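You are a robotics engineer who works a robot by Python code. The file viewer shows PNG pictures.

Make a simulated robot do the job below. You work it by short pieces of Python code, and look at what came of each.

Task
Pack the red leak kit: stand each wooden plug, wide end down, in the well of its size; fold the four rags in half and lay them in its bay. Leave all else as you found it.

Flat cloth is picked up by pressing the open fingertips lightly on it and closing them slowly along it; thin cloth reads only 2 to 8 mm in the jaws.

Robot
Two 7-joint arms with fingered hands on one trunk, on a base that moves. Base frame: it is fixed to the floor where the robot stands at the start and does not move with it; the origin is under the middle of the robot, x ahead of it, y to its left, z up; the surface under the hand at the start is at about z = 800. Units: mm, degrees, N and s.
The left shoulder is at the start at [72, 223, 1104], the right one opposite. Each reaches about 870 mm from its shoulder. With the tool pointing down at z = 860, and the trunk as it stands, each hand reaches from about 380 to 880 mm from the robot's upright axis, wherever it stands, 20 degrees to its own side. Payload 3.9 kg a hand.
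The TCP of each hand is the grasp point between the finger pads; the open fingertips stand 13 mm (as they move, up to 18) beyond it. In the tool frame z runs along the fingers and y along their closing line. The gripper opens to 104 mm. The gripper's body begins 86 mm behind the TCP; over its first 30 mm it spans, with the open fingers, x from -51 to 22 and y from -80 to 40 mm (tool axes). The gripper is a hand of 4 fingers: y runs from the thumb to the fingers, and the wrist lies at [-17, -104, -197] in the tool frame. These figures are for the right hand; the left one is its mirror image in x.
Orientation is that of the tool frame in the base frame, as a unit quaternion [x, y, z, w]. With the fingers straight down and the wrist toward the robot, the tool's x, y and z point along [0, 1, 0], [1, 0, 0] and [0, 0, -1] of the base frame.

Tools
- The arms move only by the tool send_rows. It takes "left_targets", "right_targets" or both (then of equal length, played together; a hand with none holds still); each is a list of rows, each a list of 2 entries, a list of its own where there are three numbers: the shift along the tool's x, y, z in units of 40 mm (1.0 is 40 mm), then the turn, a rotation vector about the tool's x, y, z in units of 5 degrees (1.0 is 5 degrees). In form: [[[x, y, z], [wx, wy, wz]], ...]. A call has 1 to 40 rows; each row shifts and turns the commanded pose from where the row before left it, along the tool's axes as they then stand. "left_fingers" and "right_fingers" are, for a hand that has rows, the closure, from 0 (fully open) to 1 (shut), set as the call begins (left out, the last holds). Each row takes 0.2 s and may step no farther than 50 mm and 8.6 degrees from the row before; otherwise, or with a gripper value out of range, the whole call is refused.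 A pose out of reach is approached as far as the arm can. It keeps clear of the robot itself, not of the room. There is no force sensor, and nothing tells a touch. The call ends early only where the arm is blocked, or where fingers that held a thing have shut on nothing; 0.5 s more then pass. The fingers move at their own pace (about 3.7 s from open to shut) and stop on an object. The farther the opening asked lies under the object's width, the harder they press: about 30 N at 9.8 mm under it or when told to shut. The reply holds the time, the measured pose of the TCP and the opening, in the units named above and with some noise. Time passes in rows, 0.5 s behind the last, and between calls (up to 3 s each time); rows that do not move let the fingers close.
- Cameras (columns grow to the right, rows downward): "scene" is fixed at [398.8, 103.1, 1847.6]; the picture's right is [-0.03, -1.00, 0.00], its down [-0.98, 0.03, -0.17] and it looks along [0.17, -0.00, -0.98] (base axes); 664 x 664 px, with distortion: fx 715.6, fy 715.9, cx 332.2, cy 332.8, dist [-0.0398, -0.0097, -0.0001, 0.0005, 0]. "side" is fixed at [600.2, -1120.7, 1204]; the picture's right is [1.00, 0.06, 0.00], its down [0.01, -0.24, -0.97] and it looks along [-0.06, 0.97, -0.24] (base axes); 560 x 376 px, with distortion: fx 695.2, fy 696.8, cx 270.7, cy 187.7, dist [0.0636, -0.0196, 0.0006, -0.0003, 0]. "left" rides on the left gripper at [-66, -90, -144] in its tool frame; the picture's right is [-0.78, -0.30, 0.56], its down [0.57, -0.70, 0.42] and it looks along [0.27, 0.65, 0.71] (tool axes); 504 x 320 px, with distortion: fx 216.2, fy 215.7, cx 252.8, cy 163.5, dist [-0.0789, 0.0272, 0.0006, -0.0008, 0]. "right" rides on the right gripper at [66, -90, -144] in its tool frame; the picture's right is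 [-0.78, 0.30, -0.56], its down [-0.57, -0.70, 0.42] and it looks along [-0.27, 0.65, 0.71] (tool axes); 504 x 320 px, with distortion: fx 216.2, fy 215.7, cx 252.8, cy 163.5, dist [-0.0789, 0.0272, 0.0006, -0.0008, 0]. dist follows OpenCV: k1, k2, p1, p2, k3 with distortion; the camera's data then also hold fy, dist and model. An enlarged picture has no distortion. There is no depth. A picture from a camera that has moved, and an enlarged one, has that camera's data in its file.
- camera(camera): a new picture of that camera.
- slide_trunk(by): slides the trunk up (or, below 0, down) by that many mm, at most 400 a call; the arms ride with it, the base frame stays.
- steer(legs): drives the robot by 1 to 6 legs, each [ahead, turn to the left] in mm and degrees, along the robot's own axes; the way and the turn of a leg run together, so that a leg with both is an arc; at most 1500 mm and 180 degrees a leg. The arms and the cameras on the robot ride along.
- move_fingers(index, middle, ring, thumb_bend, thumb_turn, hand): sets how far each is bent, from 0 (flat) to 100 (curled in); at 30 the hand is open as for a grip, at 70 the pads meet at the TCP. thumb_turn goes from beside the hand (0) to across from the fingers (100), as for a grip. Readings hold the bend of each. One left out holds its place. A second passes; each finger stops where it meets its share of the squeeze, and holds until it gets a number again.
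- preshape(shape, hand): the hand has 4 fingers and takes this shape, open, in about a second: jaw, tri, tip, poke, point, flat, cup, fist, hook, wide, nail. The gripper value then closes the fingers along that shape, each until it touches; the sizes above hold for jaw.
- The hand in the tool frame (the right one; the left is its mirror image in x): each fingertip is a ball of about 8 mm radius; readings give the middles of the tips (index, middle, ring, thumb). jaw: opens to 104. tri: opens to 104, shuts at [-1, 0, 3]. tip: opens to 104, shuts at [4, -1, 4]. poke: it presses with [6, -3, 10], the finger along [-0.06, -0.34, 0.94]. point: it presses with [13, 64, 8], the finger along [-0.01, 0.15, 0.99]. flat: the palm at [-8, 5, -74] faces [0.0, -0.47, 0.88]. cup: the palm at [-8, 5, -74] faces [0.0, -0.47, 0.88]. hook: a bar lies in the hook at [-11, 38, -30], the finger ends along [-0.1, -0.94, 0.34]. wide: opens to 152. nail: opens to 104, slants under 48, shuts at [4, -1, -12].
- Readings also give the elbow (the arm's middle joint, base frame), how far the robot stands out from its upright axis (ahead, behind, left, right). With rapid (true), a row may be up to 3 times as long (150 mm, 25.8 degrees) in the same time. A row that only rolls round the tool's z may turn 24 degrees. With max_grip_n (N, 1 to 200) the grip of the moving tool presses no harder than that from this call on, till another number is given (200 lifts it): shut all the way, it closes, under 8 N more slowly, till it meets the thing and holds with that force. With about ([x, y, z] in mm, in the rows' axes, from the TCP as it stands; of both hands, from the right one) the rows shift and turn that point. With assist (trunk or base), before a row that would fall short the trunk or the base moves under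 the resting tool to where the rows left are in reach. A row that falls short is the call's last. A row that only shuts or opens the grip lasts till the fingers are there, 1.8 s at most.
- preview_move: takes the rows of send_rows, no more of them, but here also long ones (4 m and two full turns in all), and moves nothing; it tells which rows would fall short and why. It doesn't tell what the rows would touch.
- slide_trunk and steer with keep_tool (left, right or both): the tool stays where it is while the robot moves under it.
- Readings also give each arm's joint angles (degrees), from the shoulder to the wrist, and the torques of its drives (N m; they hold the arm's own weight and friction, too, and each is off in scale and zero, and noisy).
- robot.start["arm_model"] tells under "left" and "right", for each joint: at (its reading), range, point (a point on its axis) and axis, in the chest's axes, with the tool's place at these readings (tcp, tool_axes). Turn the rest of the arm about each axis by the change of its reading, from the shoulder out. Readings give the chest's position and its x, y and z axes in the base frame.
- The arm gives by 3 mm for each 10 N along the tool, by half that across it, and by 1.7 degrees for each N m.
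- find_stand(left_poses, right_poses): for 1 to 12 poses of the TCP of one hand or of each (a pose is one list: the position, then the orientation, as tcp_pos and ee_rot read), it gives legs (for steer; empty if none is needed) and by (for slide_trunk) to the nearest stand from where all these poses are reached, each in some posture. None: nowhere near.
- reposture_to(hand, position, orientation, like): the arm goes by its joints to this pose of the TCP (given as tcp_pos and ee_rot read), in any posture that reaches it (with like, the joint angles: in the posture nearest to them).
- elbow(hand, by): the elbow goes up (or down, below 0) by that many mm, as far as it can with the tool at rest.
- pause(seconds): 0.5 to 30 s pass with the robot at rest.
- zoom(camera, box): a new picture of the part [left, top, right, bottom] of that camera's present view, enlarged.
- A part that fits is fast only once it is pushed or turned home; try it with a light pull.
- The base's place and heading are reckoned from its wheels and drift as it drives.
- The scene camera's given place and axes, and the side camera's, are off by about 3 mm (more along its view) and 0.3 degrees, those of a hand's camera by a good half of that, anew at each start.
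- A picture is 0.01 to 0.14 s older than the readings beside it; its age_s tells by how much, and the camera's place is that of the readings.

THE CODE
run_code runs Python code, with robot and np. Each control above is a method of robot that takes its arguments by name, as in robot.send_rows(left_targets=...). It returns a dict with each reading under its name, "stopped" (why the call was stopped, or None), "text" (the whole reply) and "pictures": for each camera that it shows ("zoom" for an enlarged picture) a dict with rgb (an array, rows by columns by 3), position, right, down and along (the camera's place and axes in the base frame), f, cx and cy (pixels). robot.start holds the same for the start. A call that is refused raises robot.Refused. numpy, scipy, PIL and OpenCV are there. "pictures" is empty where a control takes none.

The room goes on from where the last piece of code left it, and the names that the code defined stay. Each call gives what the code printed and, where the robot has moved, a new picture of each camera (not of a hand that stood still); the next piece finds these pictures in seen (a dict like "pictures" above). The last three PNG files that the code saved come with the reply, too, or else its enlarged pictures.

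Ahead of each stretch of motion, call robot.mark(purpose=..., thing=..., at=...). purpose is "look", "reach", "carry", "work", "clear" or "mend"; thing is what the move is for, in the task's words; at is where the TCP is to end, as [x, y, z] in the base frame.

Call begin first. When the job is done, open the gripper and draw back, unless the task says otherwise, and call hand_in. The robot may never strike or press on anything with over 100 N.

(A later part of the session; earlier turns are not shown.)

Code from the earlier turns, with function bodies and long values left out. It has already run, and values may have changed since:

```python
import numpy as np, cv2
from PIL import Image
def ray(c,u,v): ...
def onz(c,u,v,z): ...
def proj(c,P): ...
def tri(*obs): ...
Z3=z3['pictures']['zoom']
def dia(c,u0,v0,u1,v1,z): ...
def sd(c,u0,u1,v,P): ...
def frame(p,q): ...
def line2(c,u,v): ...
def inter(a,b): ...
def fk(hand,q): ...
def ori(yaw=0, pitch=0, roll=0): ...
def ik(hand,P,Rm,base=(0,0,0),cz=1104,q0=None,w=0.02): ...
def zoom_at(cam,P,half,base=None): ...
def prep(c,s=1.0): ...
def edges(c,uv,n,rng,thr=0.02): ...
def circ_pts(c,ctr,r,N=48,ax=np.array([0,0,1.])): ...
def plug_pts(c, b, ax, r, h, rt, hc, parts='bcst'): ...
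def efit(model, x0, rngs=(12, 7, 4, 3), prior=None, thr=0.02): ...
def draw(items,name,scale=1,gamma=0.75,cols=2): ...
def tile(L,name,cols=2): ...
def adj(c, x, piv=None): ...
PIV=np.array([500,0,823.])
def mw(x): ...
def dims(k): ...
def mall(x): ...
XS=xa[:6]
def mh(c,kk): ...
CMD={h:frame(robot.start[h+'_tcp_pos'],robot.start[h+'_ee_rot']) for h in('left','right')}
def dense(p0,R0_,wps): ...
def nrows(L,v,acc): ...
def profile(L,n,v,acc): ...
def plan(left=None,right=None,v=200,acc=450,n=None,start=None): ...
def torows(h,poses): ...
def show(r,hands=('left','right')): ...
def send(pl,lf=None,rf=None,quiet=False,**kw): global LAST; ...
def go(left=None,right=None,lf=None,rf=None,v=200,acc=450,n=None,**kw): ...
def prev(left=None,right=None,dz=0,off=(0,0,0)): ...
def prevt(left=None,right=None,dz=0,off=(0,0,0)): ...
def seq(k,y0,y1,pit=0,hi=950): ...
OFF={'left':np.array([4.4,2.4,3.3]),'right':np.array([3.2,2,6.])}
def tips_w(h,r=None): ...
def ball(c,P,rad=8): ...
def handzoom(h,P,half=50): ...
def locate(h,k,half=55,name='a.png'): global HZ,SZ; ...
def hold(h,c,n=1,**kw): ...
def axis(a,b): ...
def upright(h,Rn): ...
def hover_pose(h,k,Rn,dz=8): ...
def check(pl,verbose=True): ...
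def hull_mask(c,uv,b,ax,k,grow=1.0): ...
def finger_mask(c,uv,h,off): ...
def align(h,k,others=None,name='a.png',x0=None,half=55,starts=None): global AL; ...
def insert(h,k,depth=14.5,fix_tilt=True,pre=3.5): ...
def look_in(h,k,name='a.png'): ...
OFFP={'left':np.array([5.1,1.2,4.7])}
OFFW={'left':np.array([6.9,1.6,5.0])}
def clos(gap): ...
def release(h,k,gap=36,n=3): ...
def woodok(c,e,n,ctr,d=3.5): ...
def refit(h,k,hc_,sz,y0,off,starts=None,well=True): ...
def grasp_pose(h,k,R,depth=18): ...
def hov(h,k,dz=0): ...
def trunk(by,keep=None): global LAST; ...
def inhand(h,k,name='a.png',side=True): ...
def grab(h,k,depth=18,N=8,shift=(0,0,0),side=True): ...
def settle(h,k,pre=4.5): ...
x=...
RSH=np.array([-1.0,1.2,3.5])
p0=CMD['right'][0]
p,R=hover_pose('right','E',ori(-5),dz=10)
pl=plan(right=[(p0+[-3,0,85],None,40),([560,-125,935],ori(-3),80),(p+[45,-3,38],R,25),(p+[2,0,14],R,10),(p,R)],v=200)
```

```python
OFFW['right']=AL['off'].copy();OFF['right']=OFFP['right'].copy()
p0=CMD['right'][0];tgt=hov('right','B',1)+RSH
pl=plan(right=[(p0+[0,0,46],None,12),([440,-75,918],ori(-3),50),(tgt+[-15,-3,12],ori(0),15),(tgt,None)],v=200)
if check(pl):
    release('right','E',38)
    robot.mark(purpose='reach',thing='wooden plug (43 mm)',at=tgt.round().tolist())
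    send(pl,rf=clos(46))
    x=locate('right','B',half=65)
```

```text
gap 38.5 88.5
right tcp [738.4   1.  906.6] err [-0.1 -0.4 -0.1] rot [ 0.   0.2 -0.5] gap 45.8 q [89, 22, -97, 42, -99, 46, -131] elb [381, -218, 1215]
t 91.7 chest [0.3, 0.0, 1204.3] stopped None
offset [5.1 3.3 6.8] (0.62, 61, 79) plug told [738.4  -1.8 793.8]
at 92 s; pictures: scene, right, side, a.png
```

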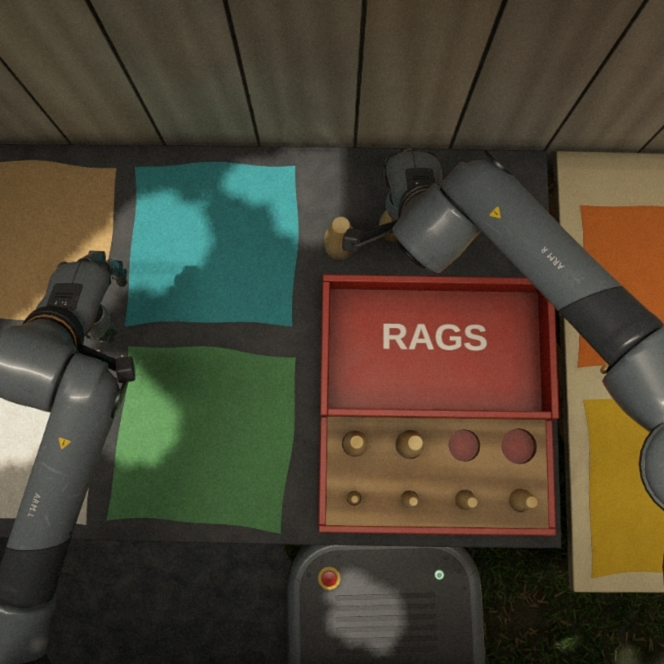

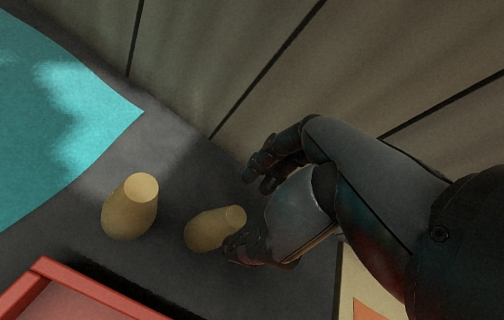

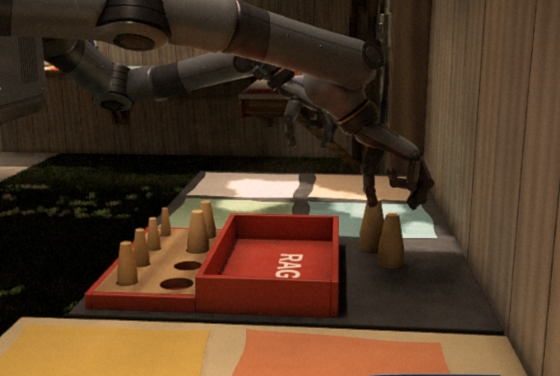

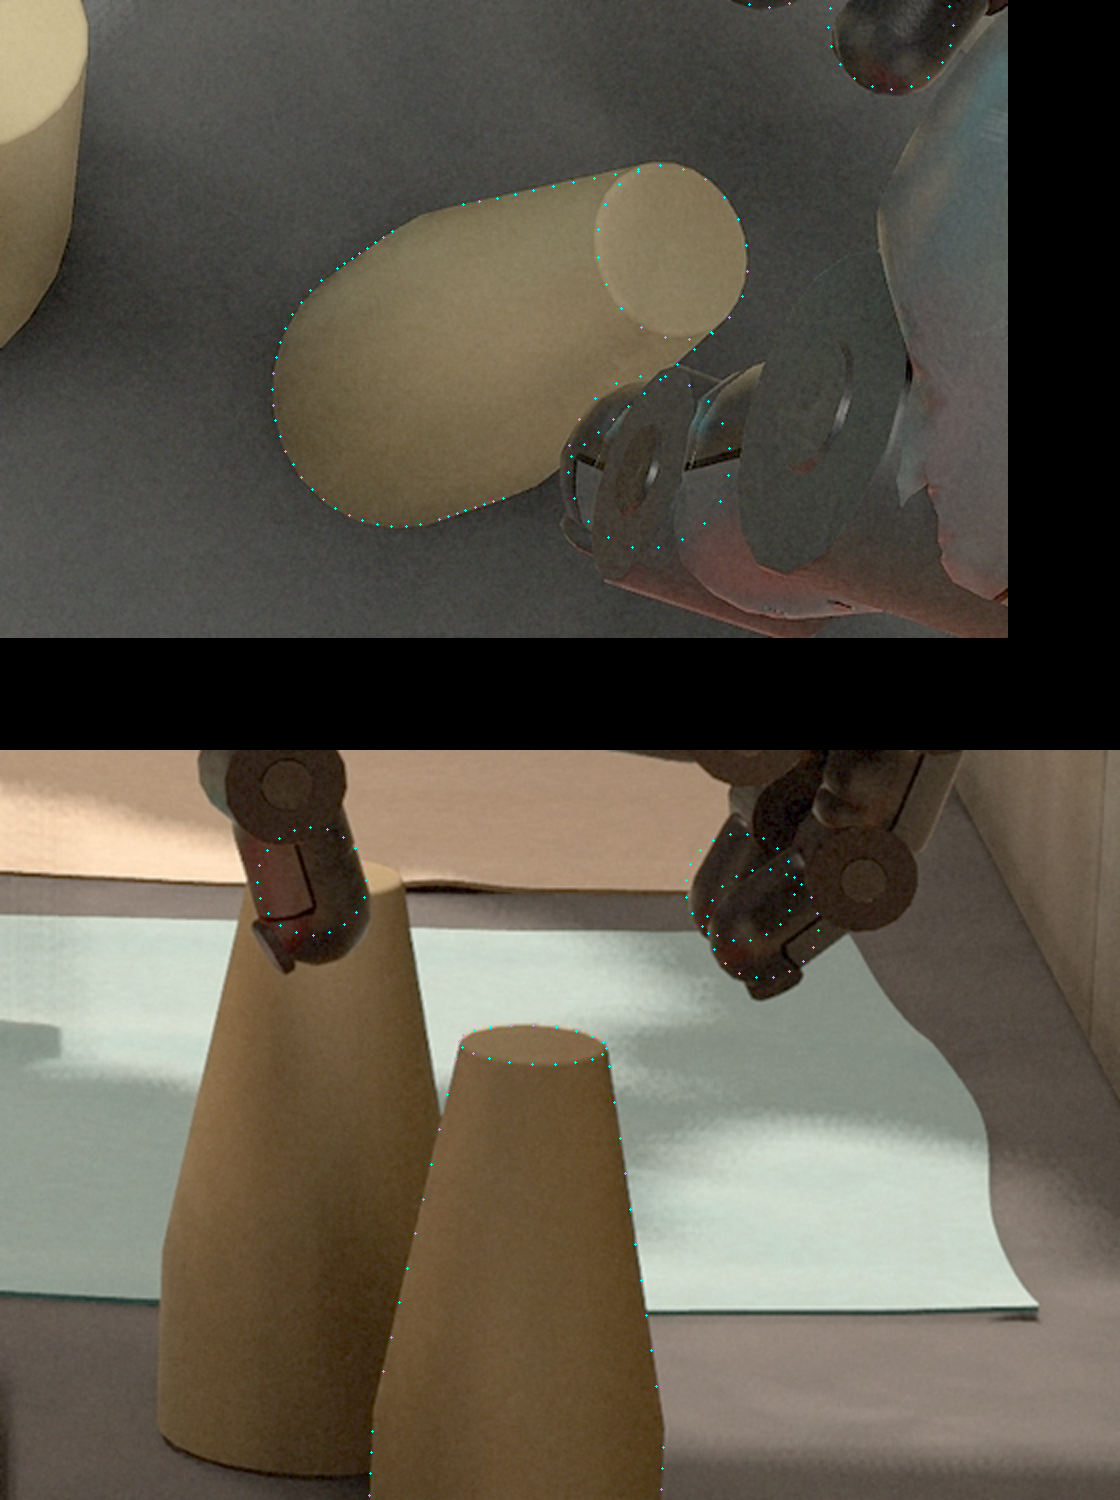

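```python
OFF['right']=x
grab('right','B',depth=17,N=9,shift=np.array([0,1.0,2.5]))
```

```text
right tcp [738.9  -0.3 867.1] err [ 0.5 -0.5  0.8] rot [ 0.  -0.2 -0.4] gap 20.0 q [85, 19, -98, 38, -100, 43, -131] elb [379, -207, 1190]
t 94.8 chest [0.0, 0.0, 1204.3] stopped None
[[7.7, 17.2, 3.7], [-11.2, 16.7, 3.9], [-29.7, -7.3, -57.3], [0.0, -21.4, 2.9]] [63.0, 63.0, 98.0, 61.0, 100.0]
moved [-1.1 -0.5  0.1  0.6  0.7] (0.36, 125, 135)
in hand [-1.9 -1.8 73.2] [0.012, 0.013, -1.0]
at 95 s; pictures: scene, right, side, a.png
```

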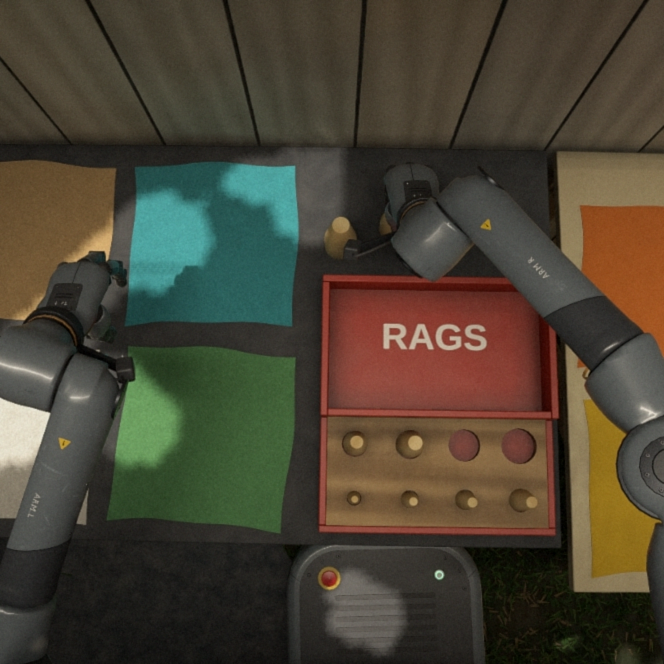

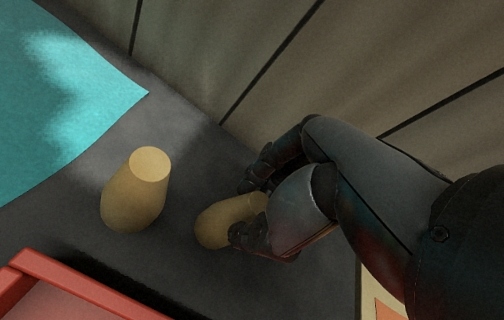

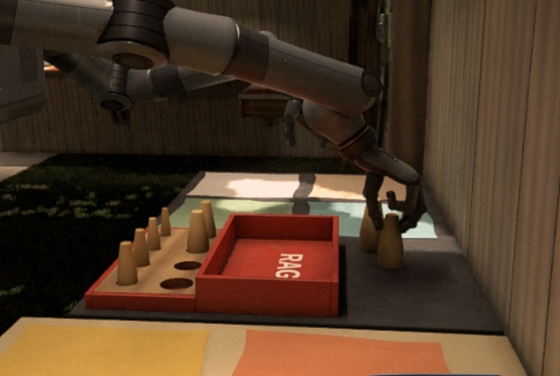

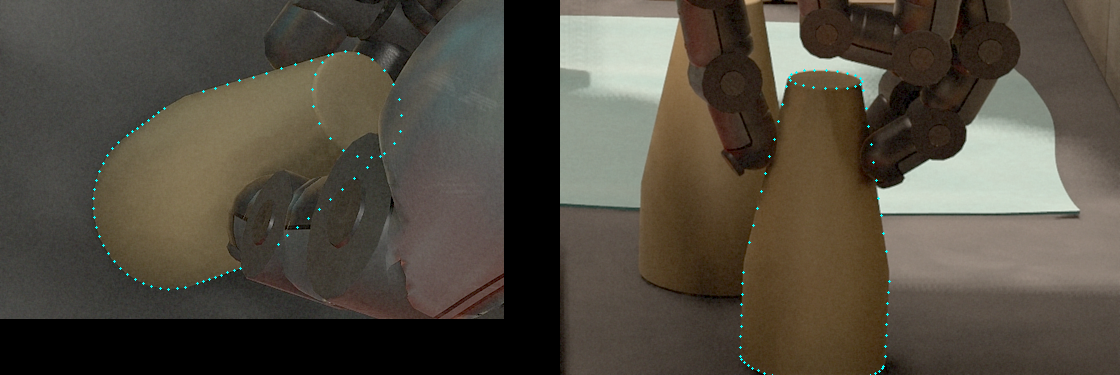

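```python
OFFP['right']=OFF['right'].copy();OFF['right']=np.array([4.2,3.2,5.0])
p0=CMD['right'][0]
p,R=hover_pose('right','B',ori(0),dz=9)
pl=plan(right=[(p0+[-3,-3,80],None,35),(p+[1,0,50],R,24),(p,R)],v=190)
print(np.array([q[0] for q in pl['right']])[-6:])
if check(pl):
    robot.mark(purpose='carry',thing='wooden plug (43 mm)',at=p.round().tolist())
    r=send(pl);print(r['right_fingertips'])
    al=align('right','B',half=68)
```

```text
[[500.  -63.5 949.2]
 [465.  -72.5 949.6]
 [430.2 -81.5 949.9]
 [410.7 -86.4 933.8]
 [409.6 -86.6 908.8]
 [409.4 -86.6 900.2]]
right tcp [408.9 -86.  900.4] err [-0.5  0.6  0.2] rot [-0.   0.1  0. ] gap 20.2 q [100, 60, -109, 134, -135, 66, -69] elb [320, -374, 1309]
t 98.3 chest [-0.2, -0.1, 1204.0] stopped None
[[7.5, 16.2, 3.8], [-10.9, 16.1, 2.8], [-30.3, -4.4, -65.3], [-0.9, -22.8, 2.7]]
cam off [5.67, 2.14, 3.83, -0.0, -0.01, 0.05] (0.22, 39, 39) | plug fit (0.23, 94, 100) shift from expected [-0.   0.1  0.8 -0.3  0. ]
foot - well [0.86, -0.42, 8.79] tilt [-0.3  0.1]
at 98 s; pictures: scene, right, side, a.png
```

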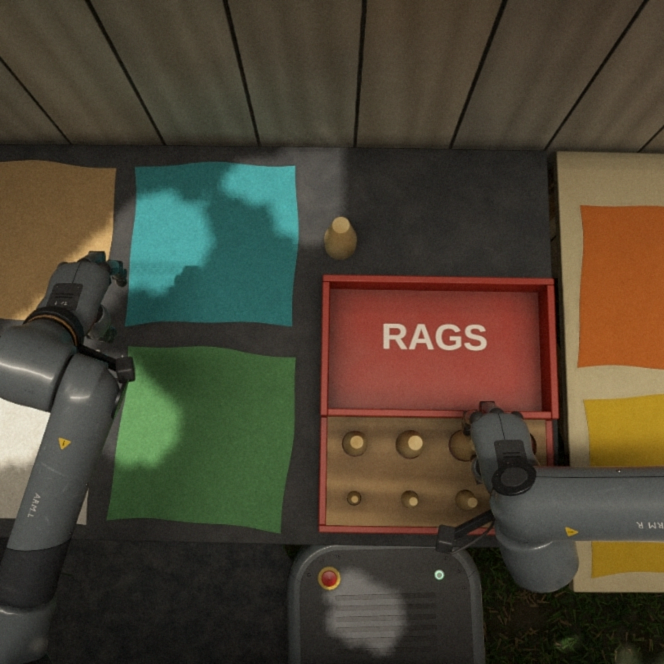

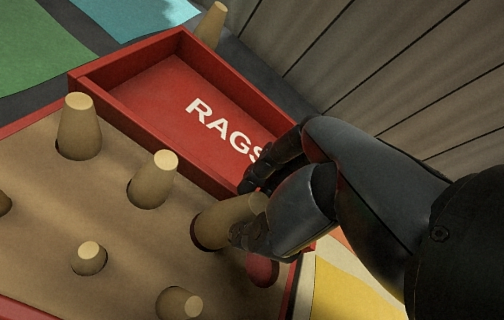

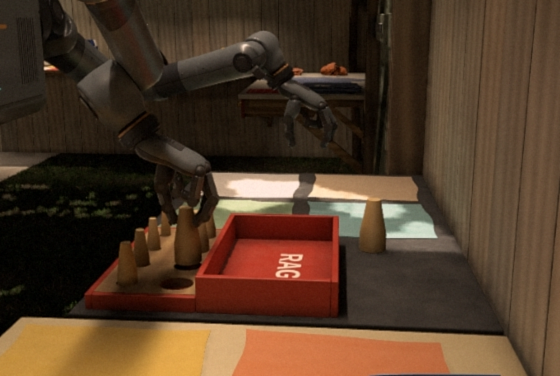

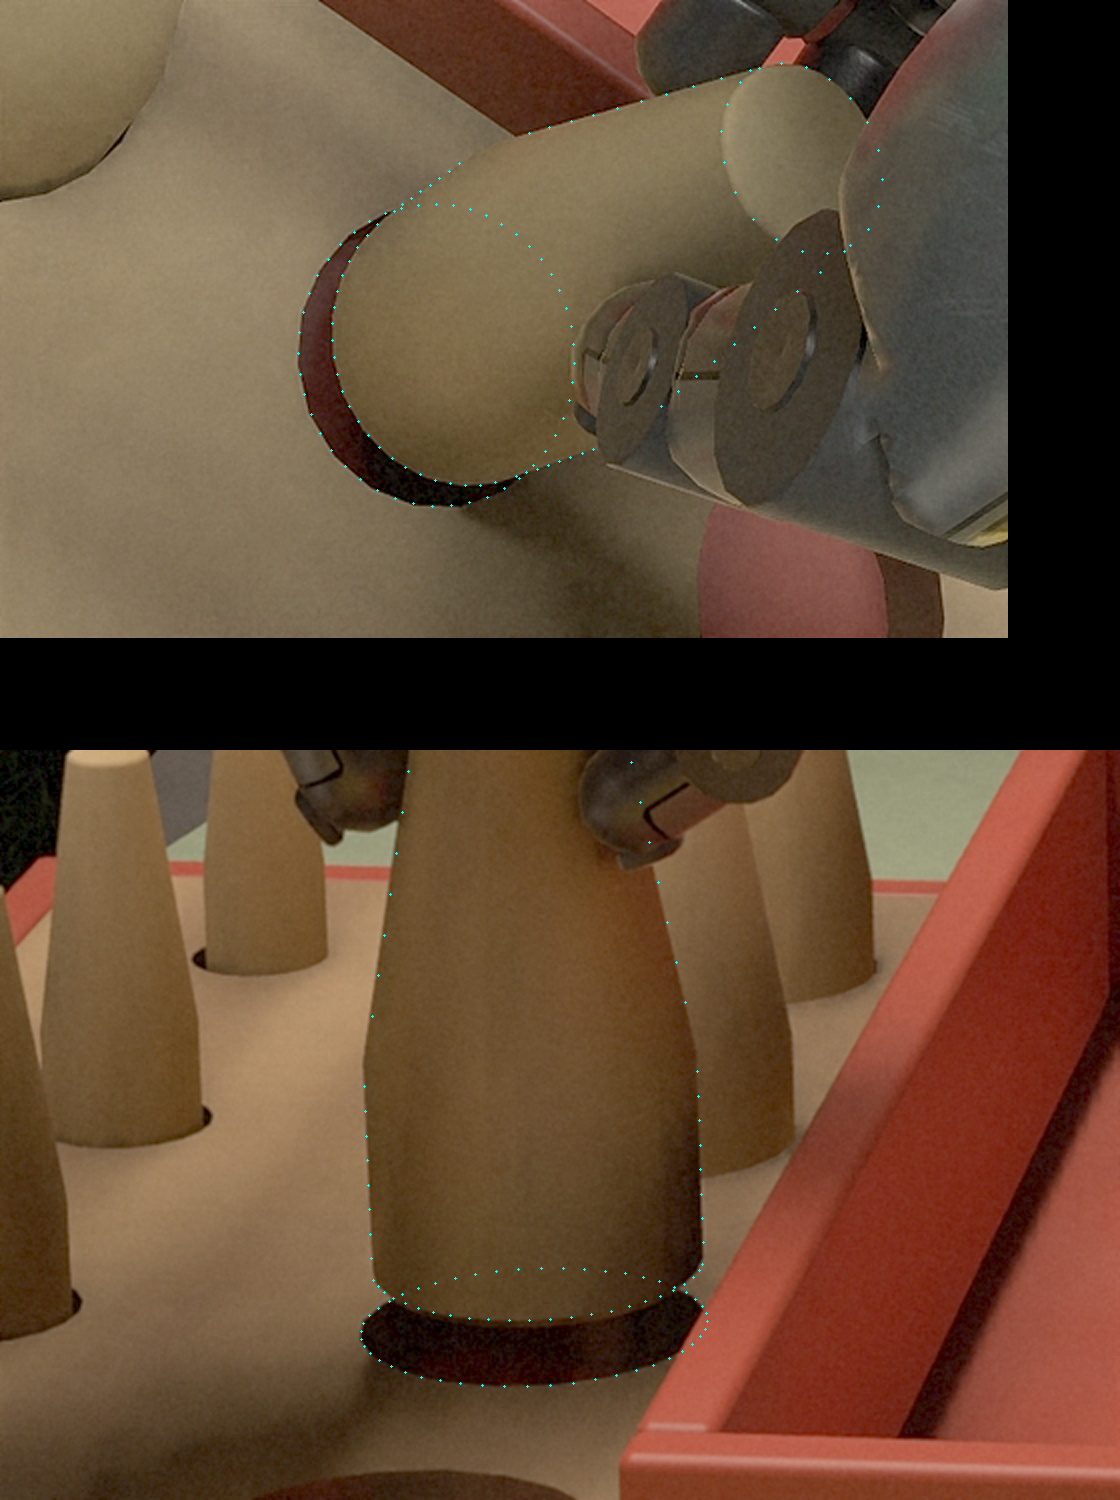

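```python
insert('right','B',depth=15,fix_tilt=False);look_in('right','B')
```

```text
right tcp [408.7 -85.3 877.4] err [0.2 0.9 1. ] rot [-0.   0.1  0. ] gap 19.8 q [97, 57, -110, 132, -140, 66, -67] elb [329, -368, 1293]
t 100.1 chest [-0.1, 0.1, 1204.0] stopped None
[[7.5, 16.2, 3.8], [-10.9, 16.1, 2.8], [-30.3, -4.4, -65.3], [-0.9, -22.8, 2.7]]
at 100 s; pictures: scene, right, side, a.png
```

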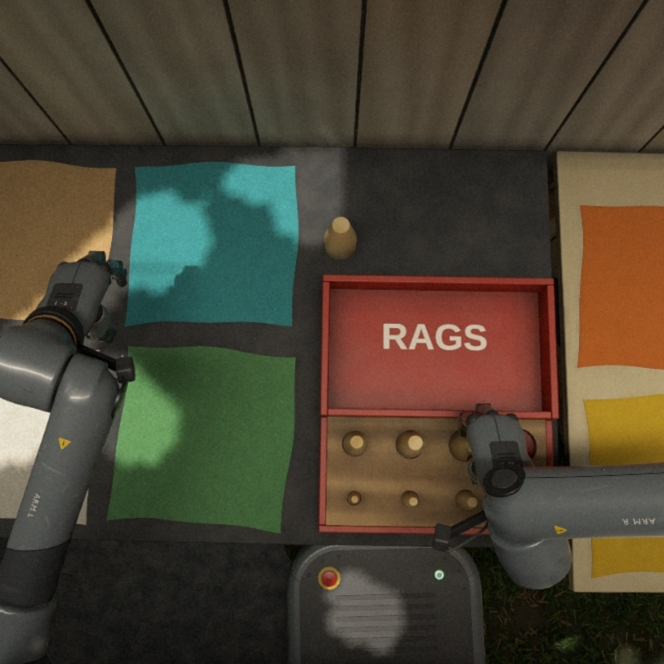

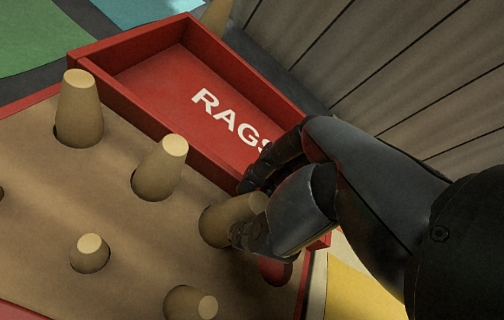

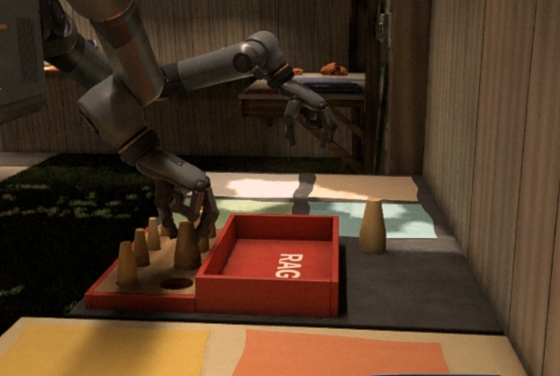

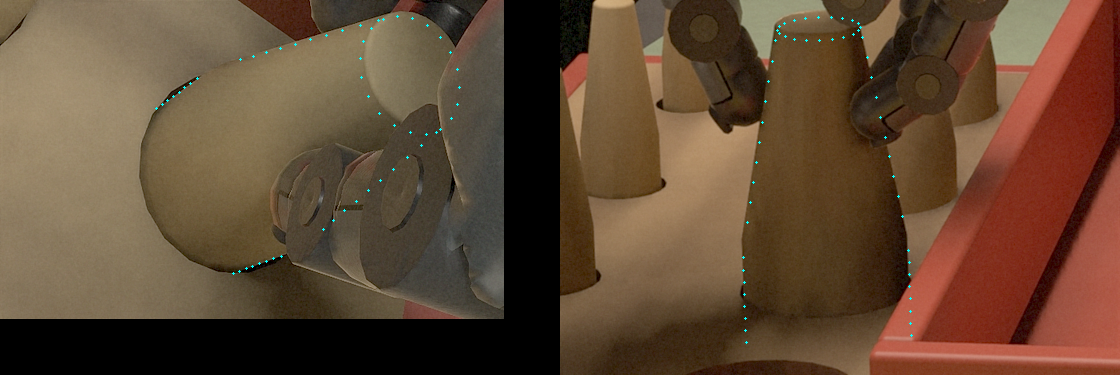

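```python
OFFW['right']=AL['off'].copy();OFF['right']=OFFP['right']+[0,0.7,0]
p0=CMD['right'][0];tgt=hov('right','A',1)+[0,1,2.5]
pl=plan(right=[(p0+[0,0,46],None,12),([520,-40,928],ori(2),50),(tgt+[-15,-6,10],ori(6),15),(tgt,None)],v=200)
if check(pl):
    release('right','B',40)
    robot.mark(purpose='reach',thing='wooden plug (48 mm)',at=tgt.round().tolist())
    send(pl,rf=clos(48))
    x=locate('right','A',half=68)
```

```text
gap 40.1 101.4
right tcp [715.3  78.5 910.6] err [ 0.5 -0.8  0. ] rot [-0.   0.2 -0.1] gap 47.8 q [90, 14, -95, 38, -100, 47, -133] elb [378, -176, 1209]
t 104.4 chest [0.3, -0.1, 1203.9] stopped None
offset [4.2 3.2 6. ] (0.59, 69, 79) plug told [715.6  79.1 794.5]
at 104 s; pictures: scene, right, side, a.png
```

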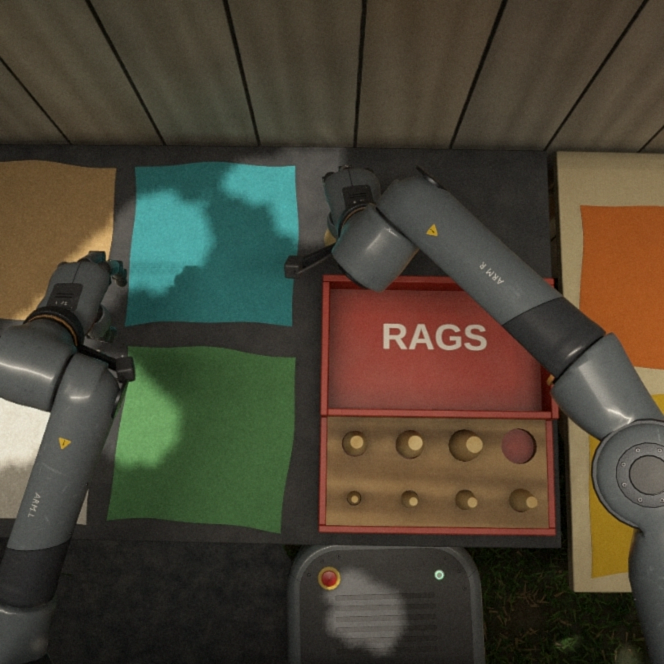

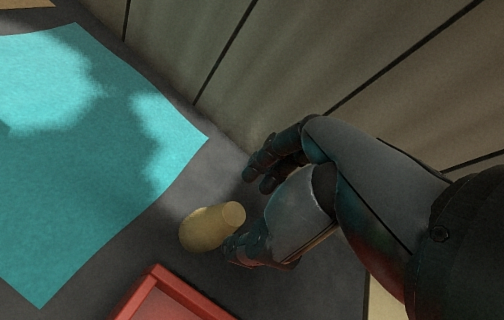

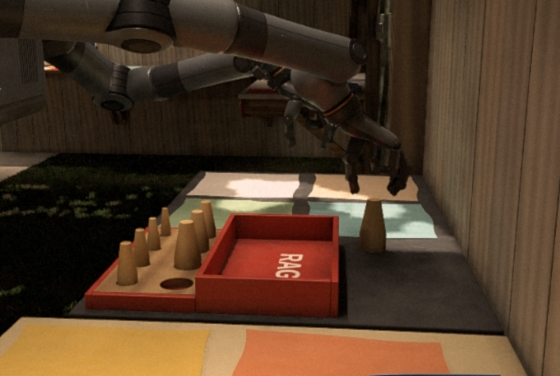

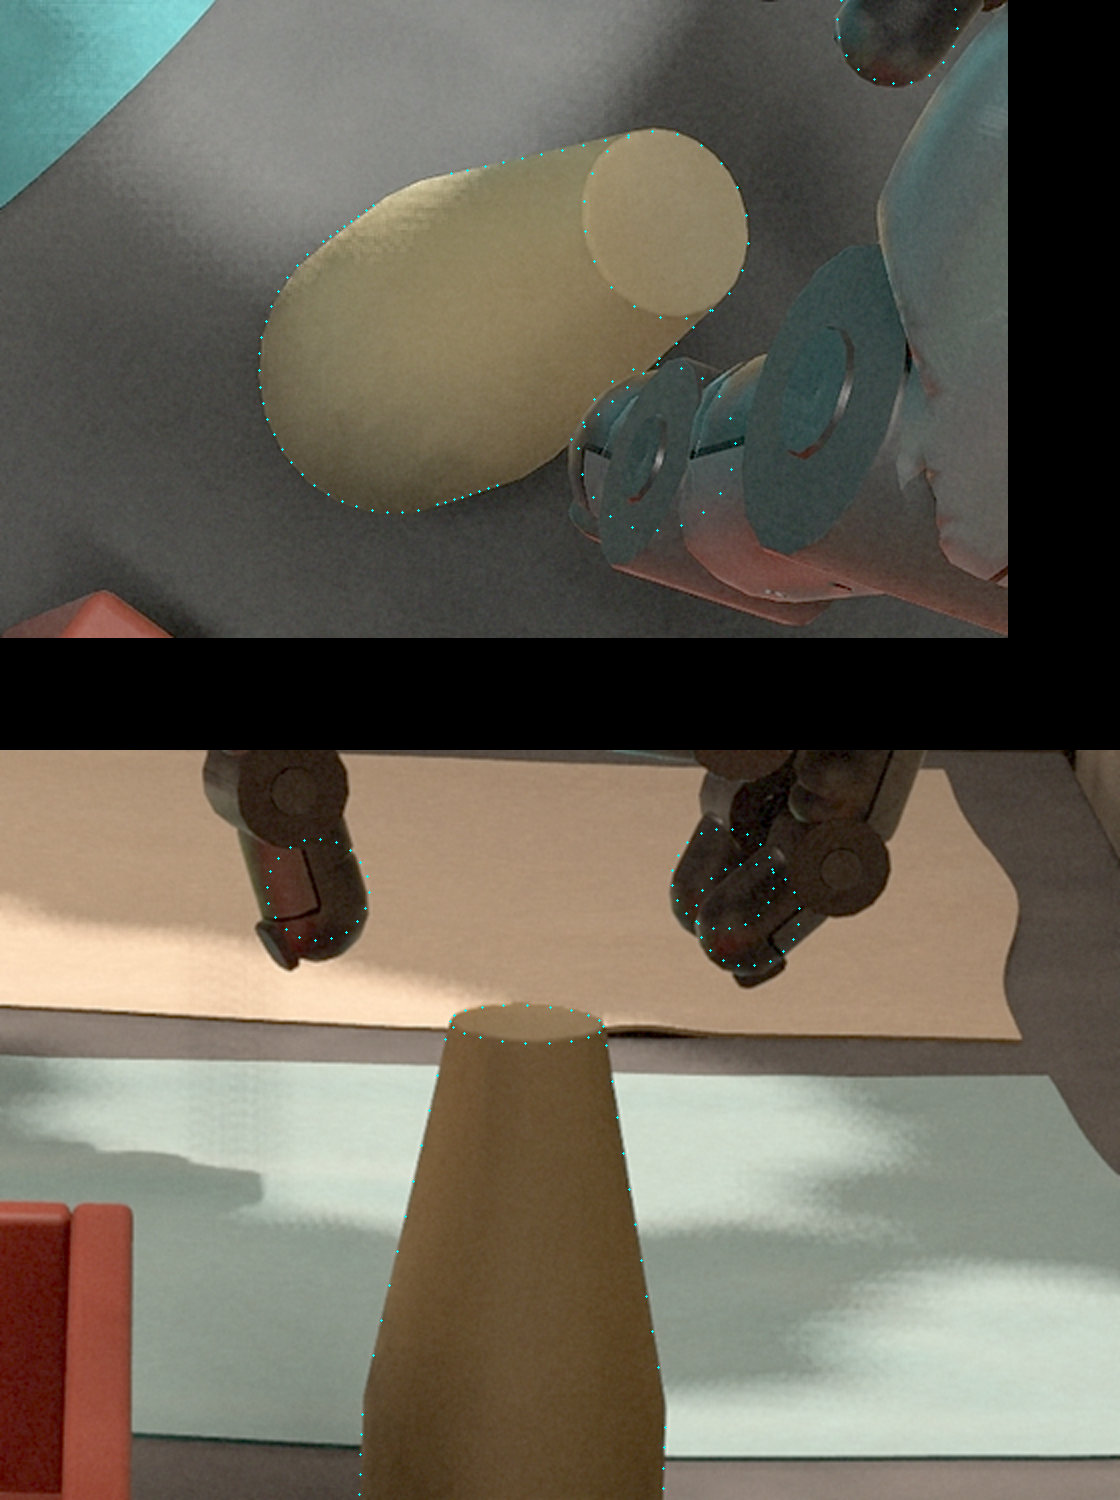

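```python
OFF['right']=x
grab('right','A',depth=18,N=10,shift=np.array([0.5,1.0,2.0]))
```

```text
right tcp [716.6  80.3 869.7] err [ 0.6 -0.8 -0.1] rot [ 0.   0.  -0.2] gap 23.8 q [86, 10, -96, 32, -100, 44, -135] elb [373, -161, 1182]
t 107.2 chest [0.4, -0.1, 1203.9] stopped None
[[8.6, 19.4, 3.8], [-10.9, 19.1, 3.7], [-29.8, -7.3, -59.4], [-0.9, -22.4, 2.9]] [61.0, 61.0, 99.0, 60.0, 100.0]
moved [ 0.5 -1.   0.1  0.3  0.8] (0.29, 139, 145)
in hand [-2.1 -0.7 75.1] [0.013, 0.007, -1.0]
at 107 s; pictures: scene, right, side, a.png
```

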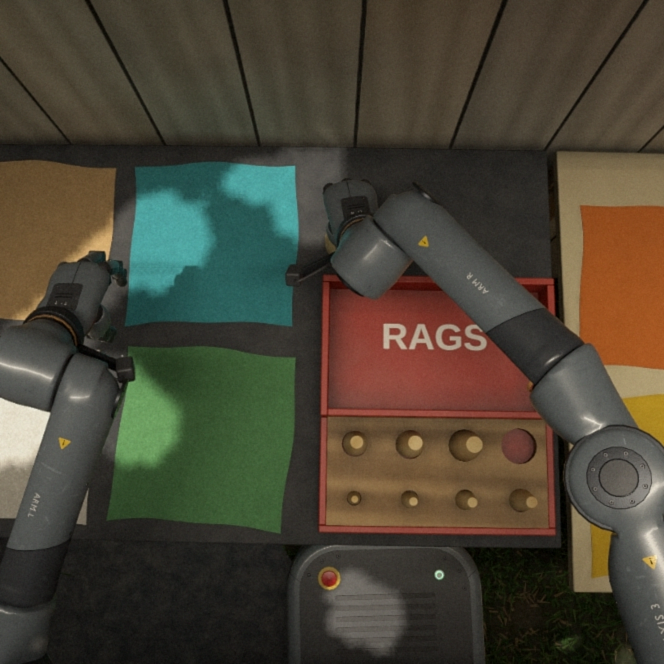

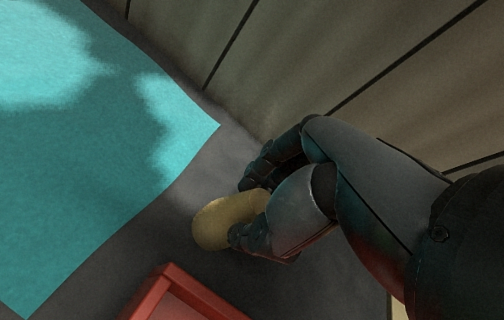

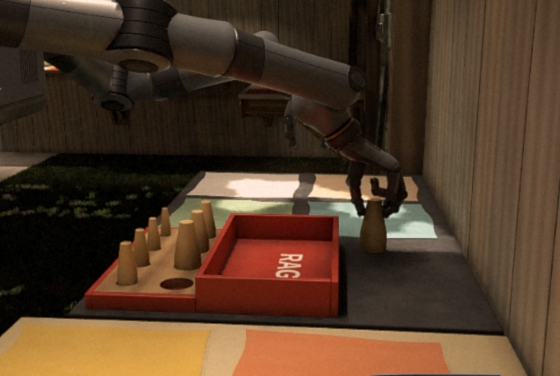

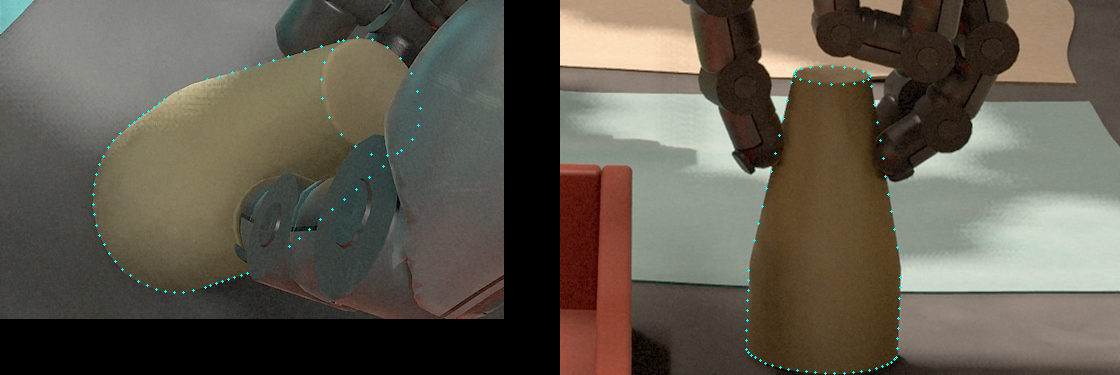

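```python
OFFP['right']=OFF['right'].copy();OFF['right']=np.array([5.5,1.8,4.2])
p0=CMD['right'][0]
p,R=hover_pose('right','A',ori(0),dz=9)
pl=plan(right=[(p0+[0,-3,82],None,28),([500,-130,952],ori(1),70),(p+[1,0,50],R,24),(p,R)],v=190)
print(np.array([q[0] for q in pl['right']])[-6:])
if check(pl):
    robot.mark(purpose='carry',thing='wooden plug (48 mm)',at=p.round().tolist())
    r=send(pl);print(r['right_fingertips'])
    al=align('right','A',half=70)
```

```text
[[ 489.2 -130.1  952.2]
 [ 457.3 -144.8  952.4]
 [ 423.7 -156.5  952.5]
 [ 405.3 -162.8  936.1]
 [ 404.2 -163.   911.4]
 [ 404.  -163.   902.9]]
right tcp [ 403.1 -162.1  903.2] err [-0.9  0.9  0.3] rot [-0.  -0.1 -0.2] gap 23.8 q [97, 81, -112, 140, -140, 58, -81] elb [244, -450, 1306]
t 111.1 chest [-0.2, -0.1, 1204.4] stopped None
[[8.6, 19.4, 3.8], [-10.9, 19.1, 3.7], [-29.3, -5.7, -64.0], [-0.9, -22.4, 2.9]]
cam off [6.14, 0.62, 3.79, 0.0, -0.01, 0.0] (0.16, 25, 25) | plug fit (0.32, 91, 100) shift from expected [-0.9  1.   0.1  0.6 -0.7]
foot - well [-0.99, 0.67, 9.03] tilt [ 0.5 -0.6]
at 111 s; pictures: scene, right, side, a.png
```

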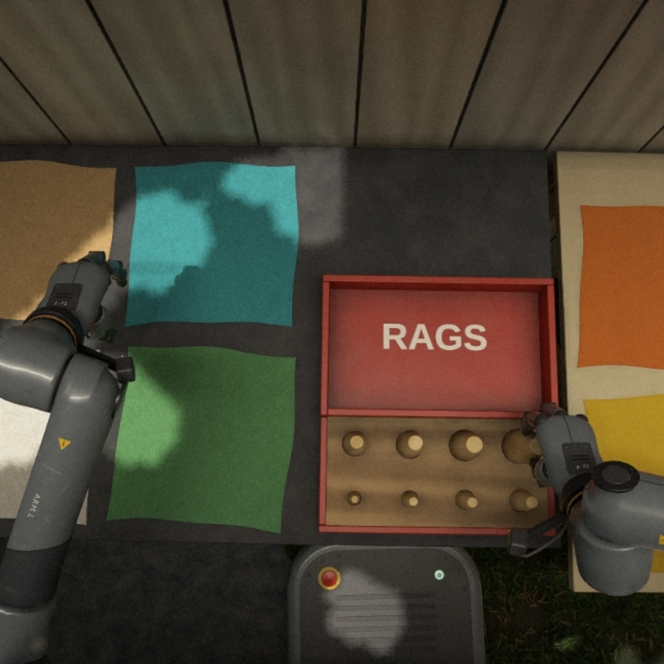

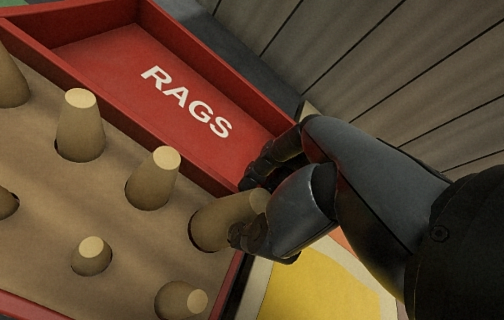

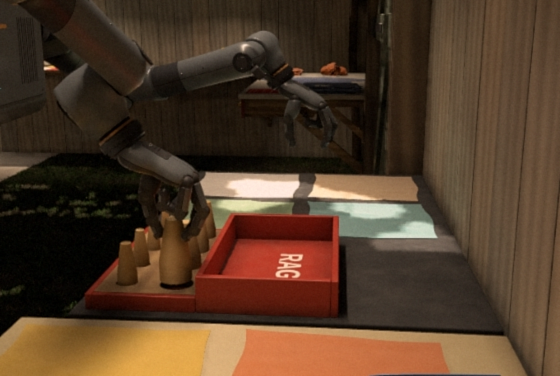

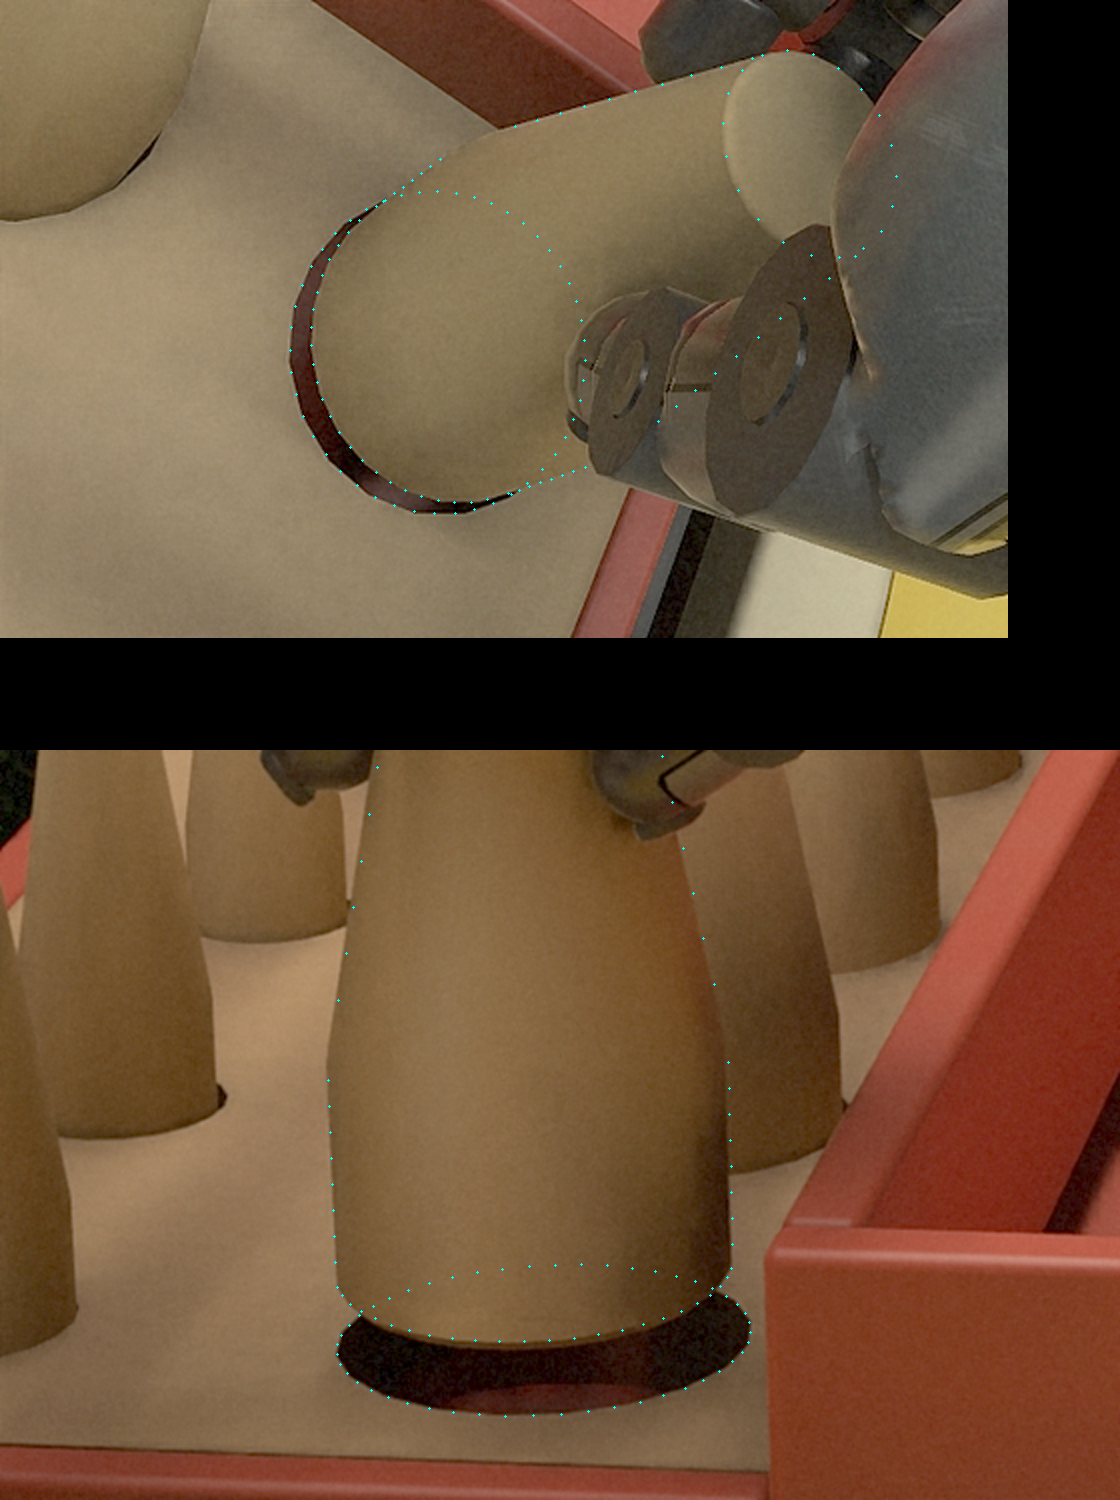

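```python
AL['b']=AL['b']+[0.4,0,-0.3]
insert('right','A',depth=14.5,fix_tilt=False);look_in('right','A')
```

```text
right tcp [ 404.3 -163.1  880.2] err [-0.3  0.5  0.5] rot [-0.1 -0.1 -0.2] gap 23.8 q [93, 78, -113, 138, -145, 58, -78] elb [256, -446, 1293]
t 112.7 chest [0.5, -0.1, 1204.4] stopped None
[[8.6, 19.4, 3.8], [-10.9, 19.1, 3.7], [-29.3, -5.7, -64.0], [-0.9, -22.4, 2.9]]
at 113 s; pictures: scene, right, side, a.png
```

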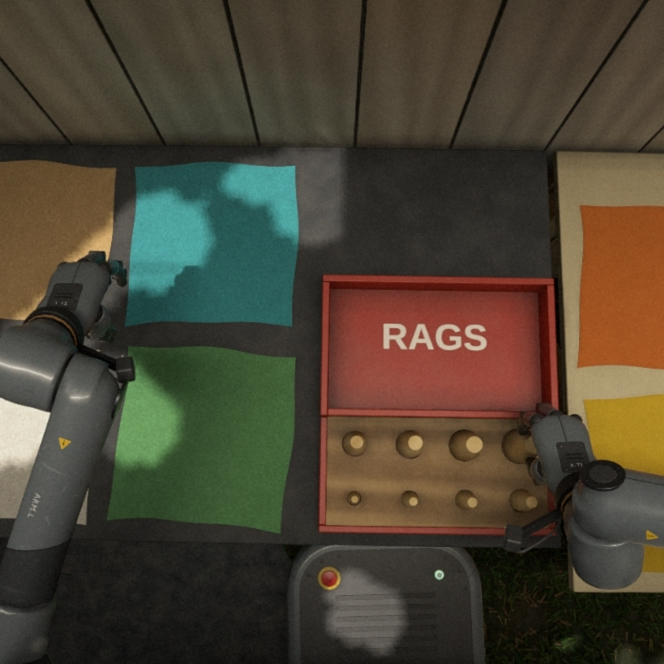

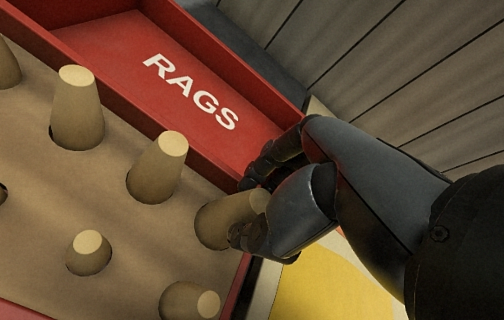

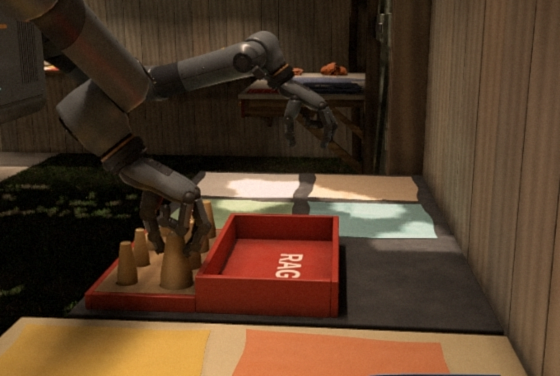

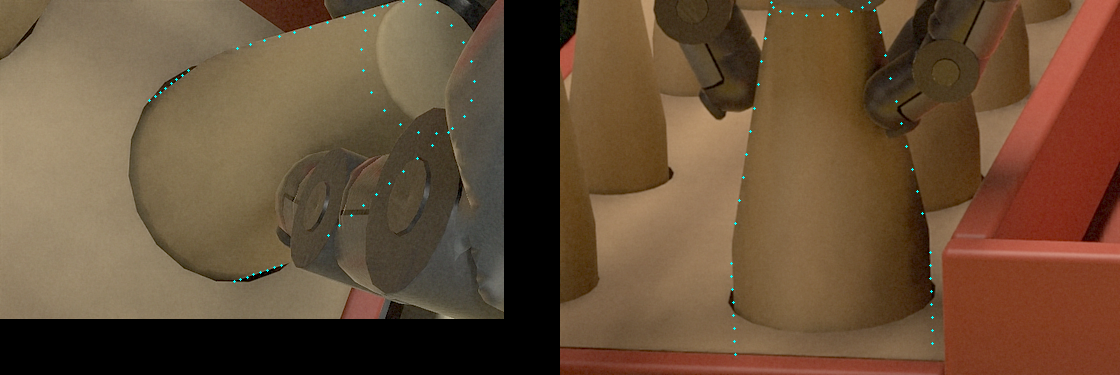

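```python
def outline(c,mask,z=802):
    m=cv2.morphologyEx(mask.astype(np.uint8),cv2.MORPH_OPEN,np.ones((3,3),np.uint8));m=cv2.morphologyEx(m,cv2.MORPH_CLOSE,np.ones((5,5),np.uint8))
    cs,_=cv2.findContours(m,cv2.RETR_EXTERNAL,cv2.CHAIN_APPROX_NONE);cc=max(cs,key=cv2.contourArea)[:,0]
    return np.array([onz(c,u,v,z)[:2] for u,v in cc[::3]])
def colmask(c,name):
    f=cv2.GaussianBlur(c['rgb'].astype(np.float32),(0,0),1.0)+3;R_,G_,B_=f[...,0],f[...,1],f[...,2]
    if name=='green': return (G_>1.2*R_)&(G_>1.25*B_)&(G_>45)
    if name=='cyan': return (G_>1.35*R_)&(B_>1.3*R_)&(G_>40)
    if name=='tan': return (R_>1.15*G_)&(G_>1.25*B_)&(R_>70)&(G_>0.6*R_)
    if name=='white': return (B_>90)&(R_>0.95*G_)&(R_<1.25*B_)
def plotout(O,name='a.png',xr=(270,900),yr=(120,760),s=1.4):
    im=np.full((int((xr[1]-xr[0])*s),int((yr[1]-yr[0])*s),3),255,np.uint8)
    for x in range(int(np.ceil(xr[0]/50)*50),xr[1],50): cv2.line(im,(0,int((xr[1]-x)*s)),(im.shape[1],int((xr[1]-x)*s)),(220,220,220),1);cv2.putText(im,str(x),(2,int((xr[1]-x)*s)),0,0.4,(0,0,0))
    for y in range(int(np.ceil(yr[0]/50)*50),yr[1],50): cv2.line(im,(int((yr[1]-y)*s),0),(int((yr[1]-y)*s),im.shape[0]),(220,220,220),1);cv2.putText(im,str(y),(int((yr[1]-y)*s),12),0,0.4,(0,0,0))
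    for P,col in O:
        for x,y in P: cv2.circle(im,(int((yr[1]-y)*s),int((xr[1]-x)*s)),1,col,-1)
    Image.fromarray(im).save(name)
zg=robot.zoom(camera='scene',box=[95,325,315,545])['pictures']['zoom'];zc=robot.zoom(camera='scene',box=[105,135,315,345])['pictures']['zoom']
OG=outline(zg,colmask(zg,'green'));OC=outline(zc,colmask(zc,'cyan'))
OG0=outline(Z3,colmask(Z3,'green'));OT=outline(Z3,colmask(Z3,'tan')&(np.arange(664)[None]<200)&(np.arange(664)[:,None]<300))
def ortho(c,z,xr,yr,s=1.4):
    X,Y=np.meshgrid(xr[1]-np.arange(int((xr[1]-xr[0])*s))/s,yr[1]-np.arange(int((yr[1]-yr[0])*s))/s,indexing='ij')
    uv=proj(c,np.stack([X.ravel(),Y.ravel(),np.full(X.size,z)],1)).astype(np.float32)
    im=cv2.remap(c['rgb'],uv[:,0].reshape(X.shape),uv[:,1].reshape(X.shape),cv2.INTER_LINEAR)
    im=np.clip((im/255)**0.7*255,0,255).astype(np.uint8).copy()
    for x in range(int(np.ceil(xr[0]/50)*50),xr[1],50): cv2.line(im,(0,int((xr[1]-x)*s)),(im.shape[1],int((xr[1]-x)*s)),(90,90,200),1);cv2.putText(im,str(x),(2,int((xr[1]-x)*s)),0,0.4,(255,255,0))
    for y in range(int(np.ceil(yr[0]/50)*50),yr[1],50): cv2.line(im,(int((yr[1]-y)*s),0),(int((yr[1]-y)*s),im.shape[0]),(90,90,200),1);cv2.putText(im,str(y),(int((yr[1]-y)*s),12),0,0.4,(255,255,0))
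    return im
plotout([(OG,(0,150,0)),(OG0,(0,200,0)),(OC,(0,150,200)),(OT,(200,120,0))])
sd_=adj(robot.zoom(camera='side',box=[170,160,440,215])['pictures']['zoom'],XS,PIV)
Image.fromarray(ortho(sd_,802,(270,900),(380,760))).save('b.png')
zb=robot.zoom(camera='scene',box=[310,225,570,485])['pictures']['zoom']
Image.fromarray(ortho(zb,853.5,(430,680),(-230,130),2.5)).save('c.png')
```

```text
at 113 s; pictures: a.png, b.png, c.png
```

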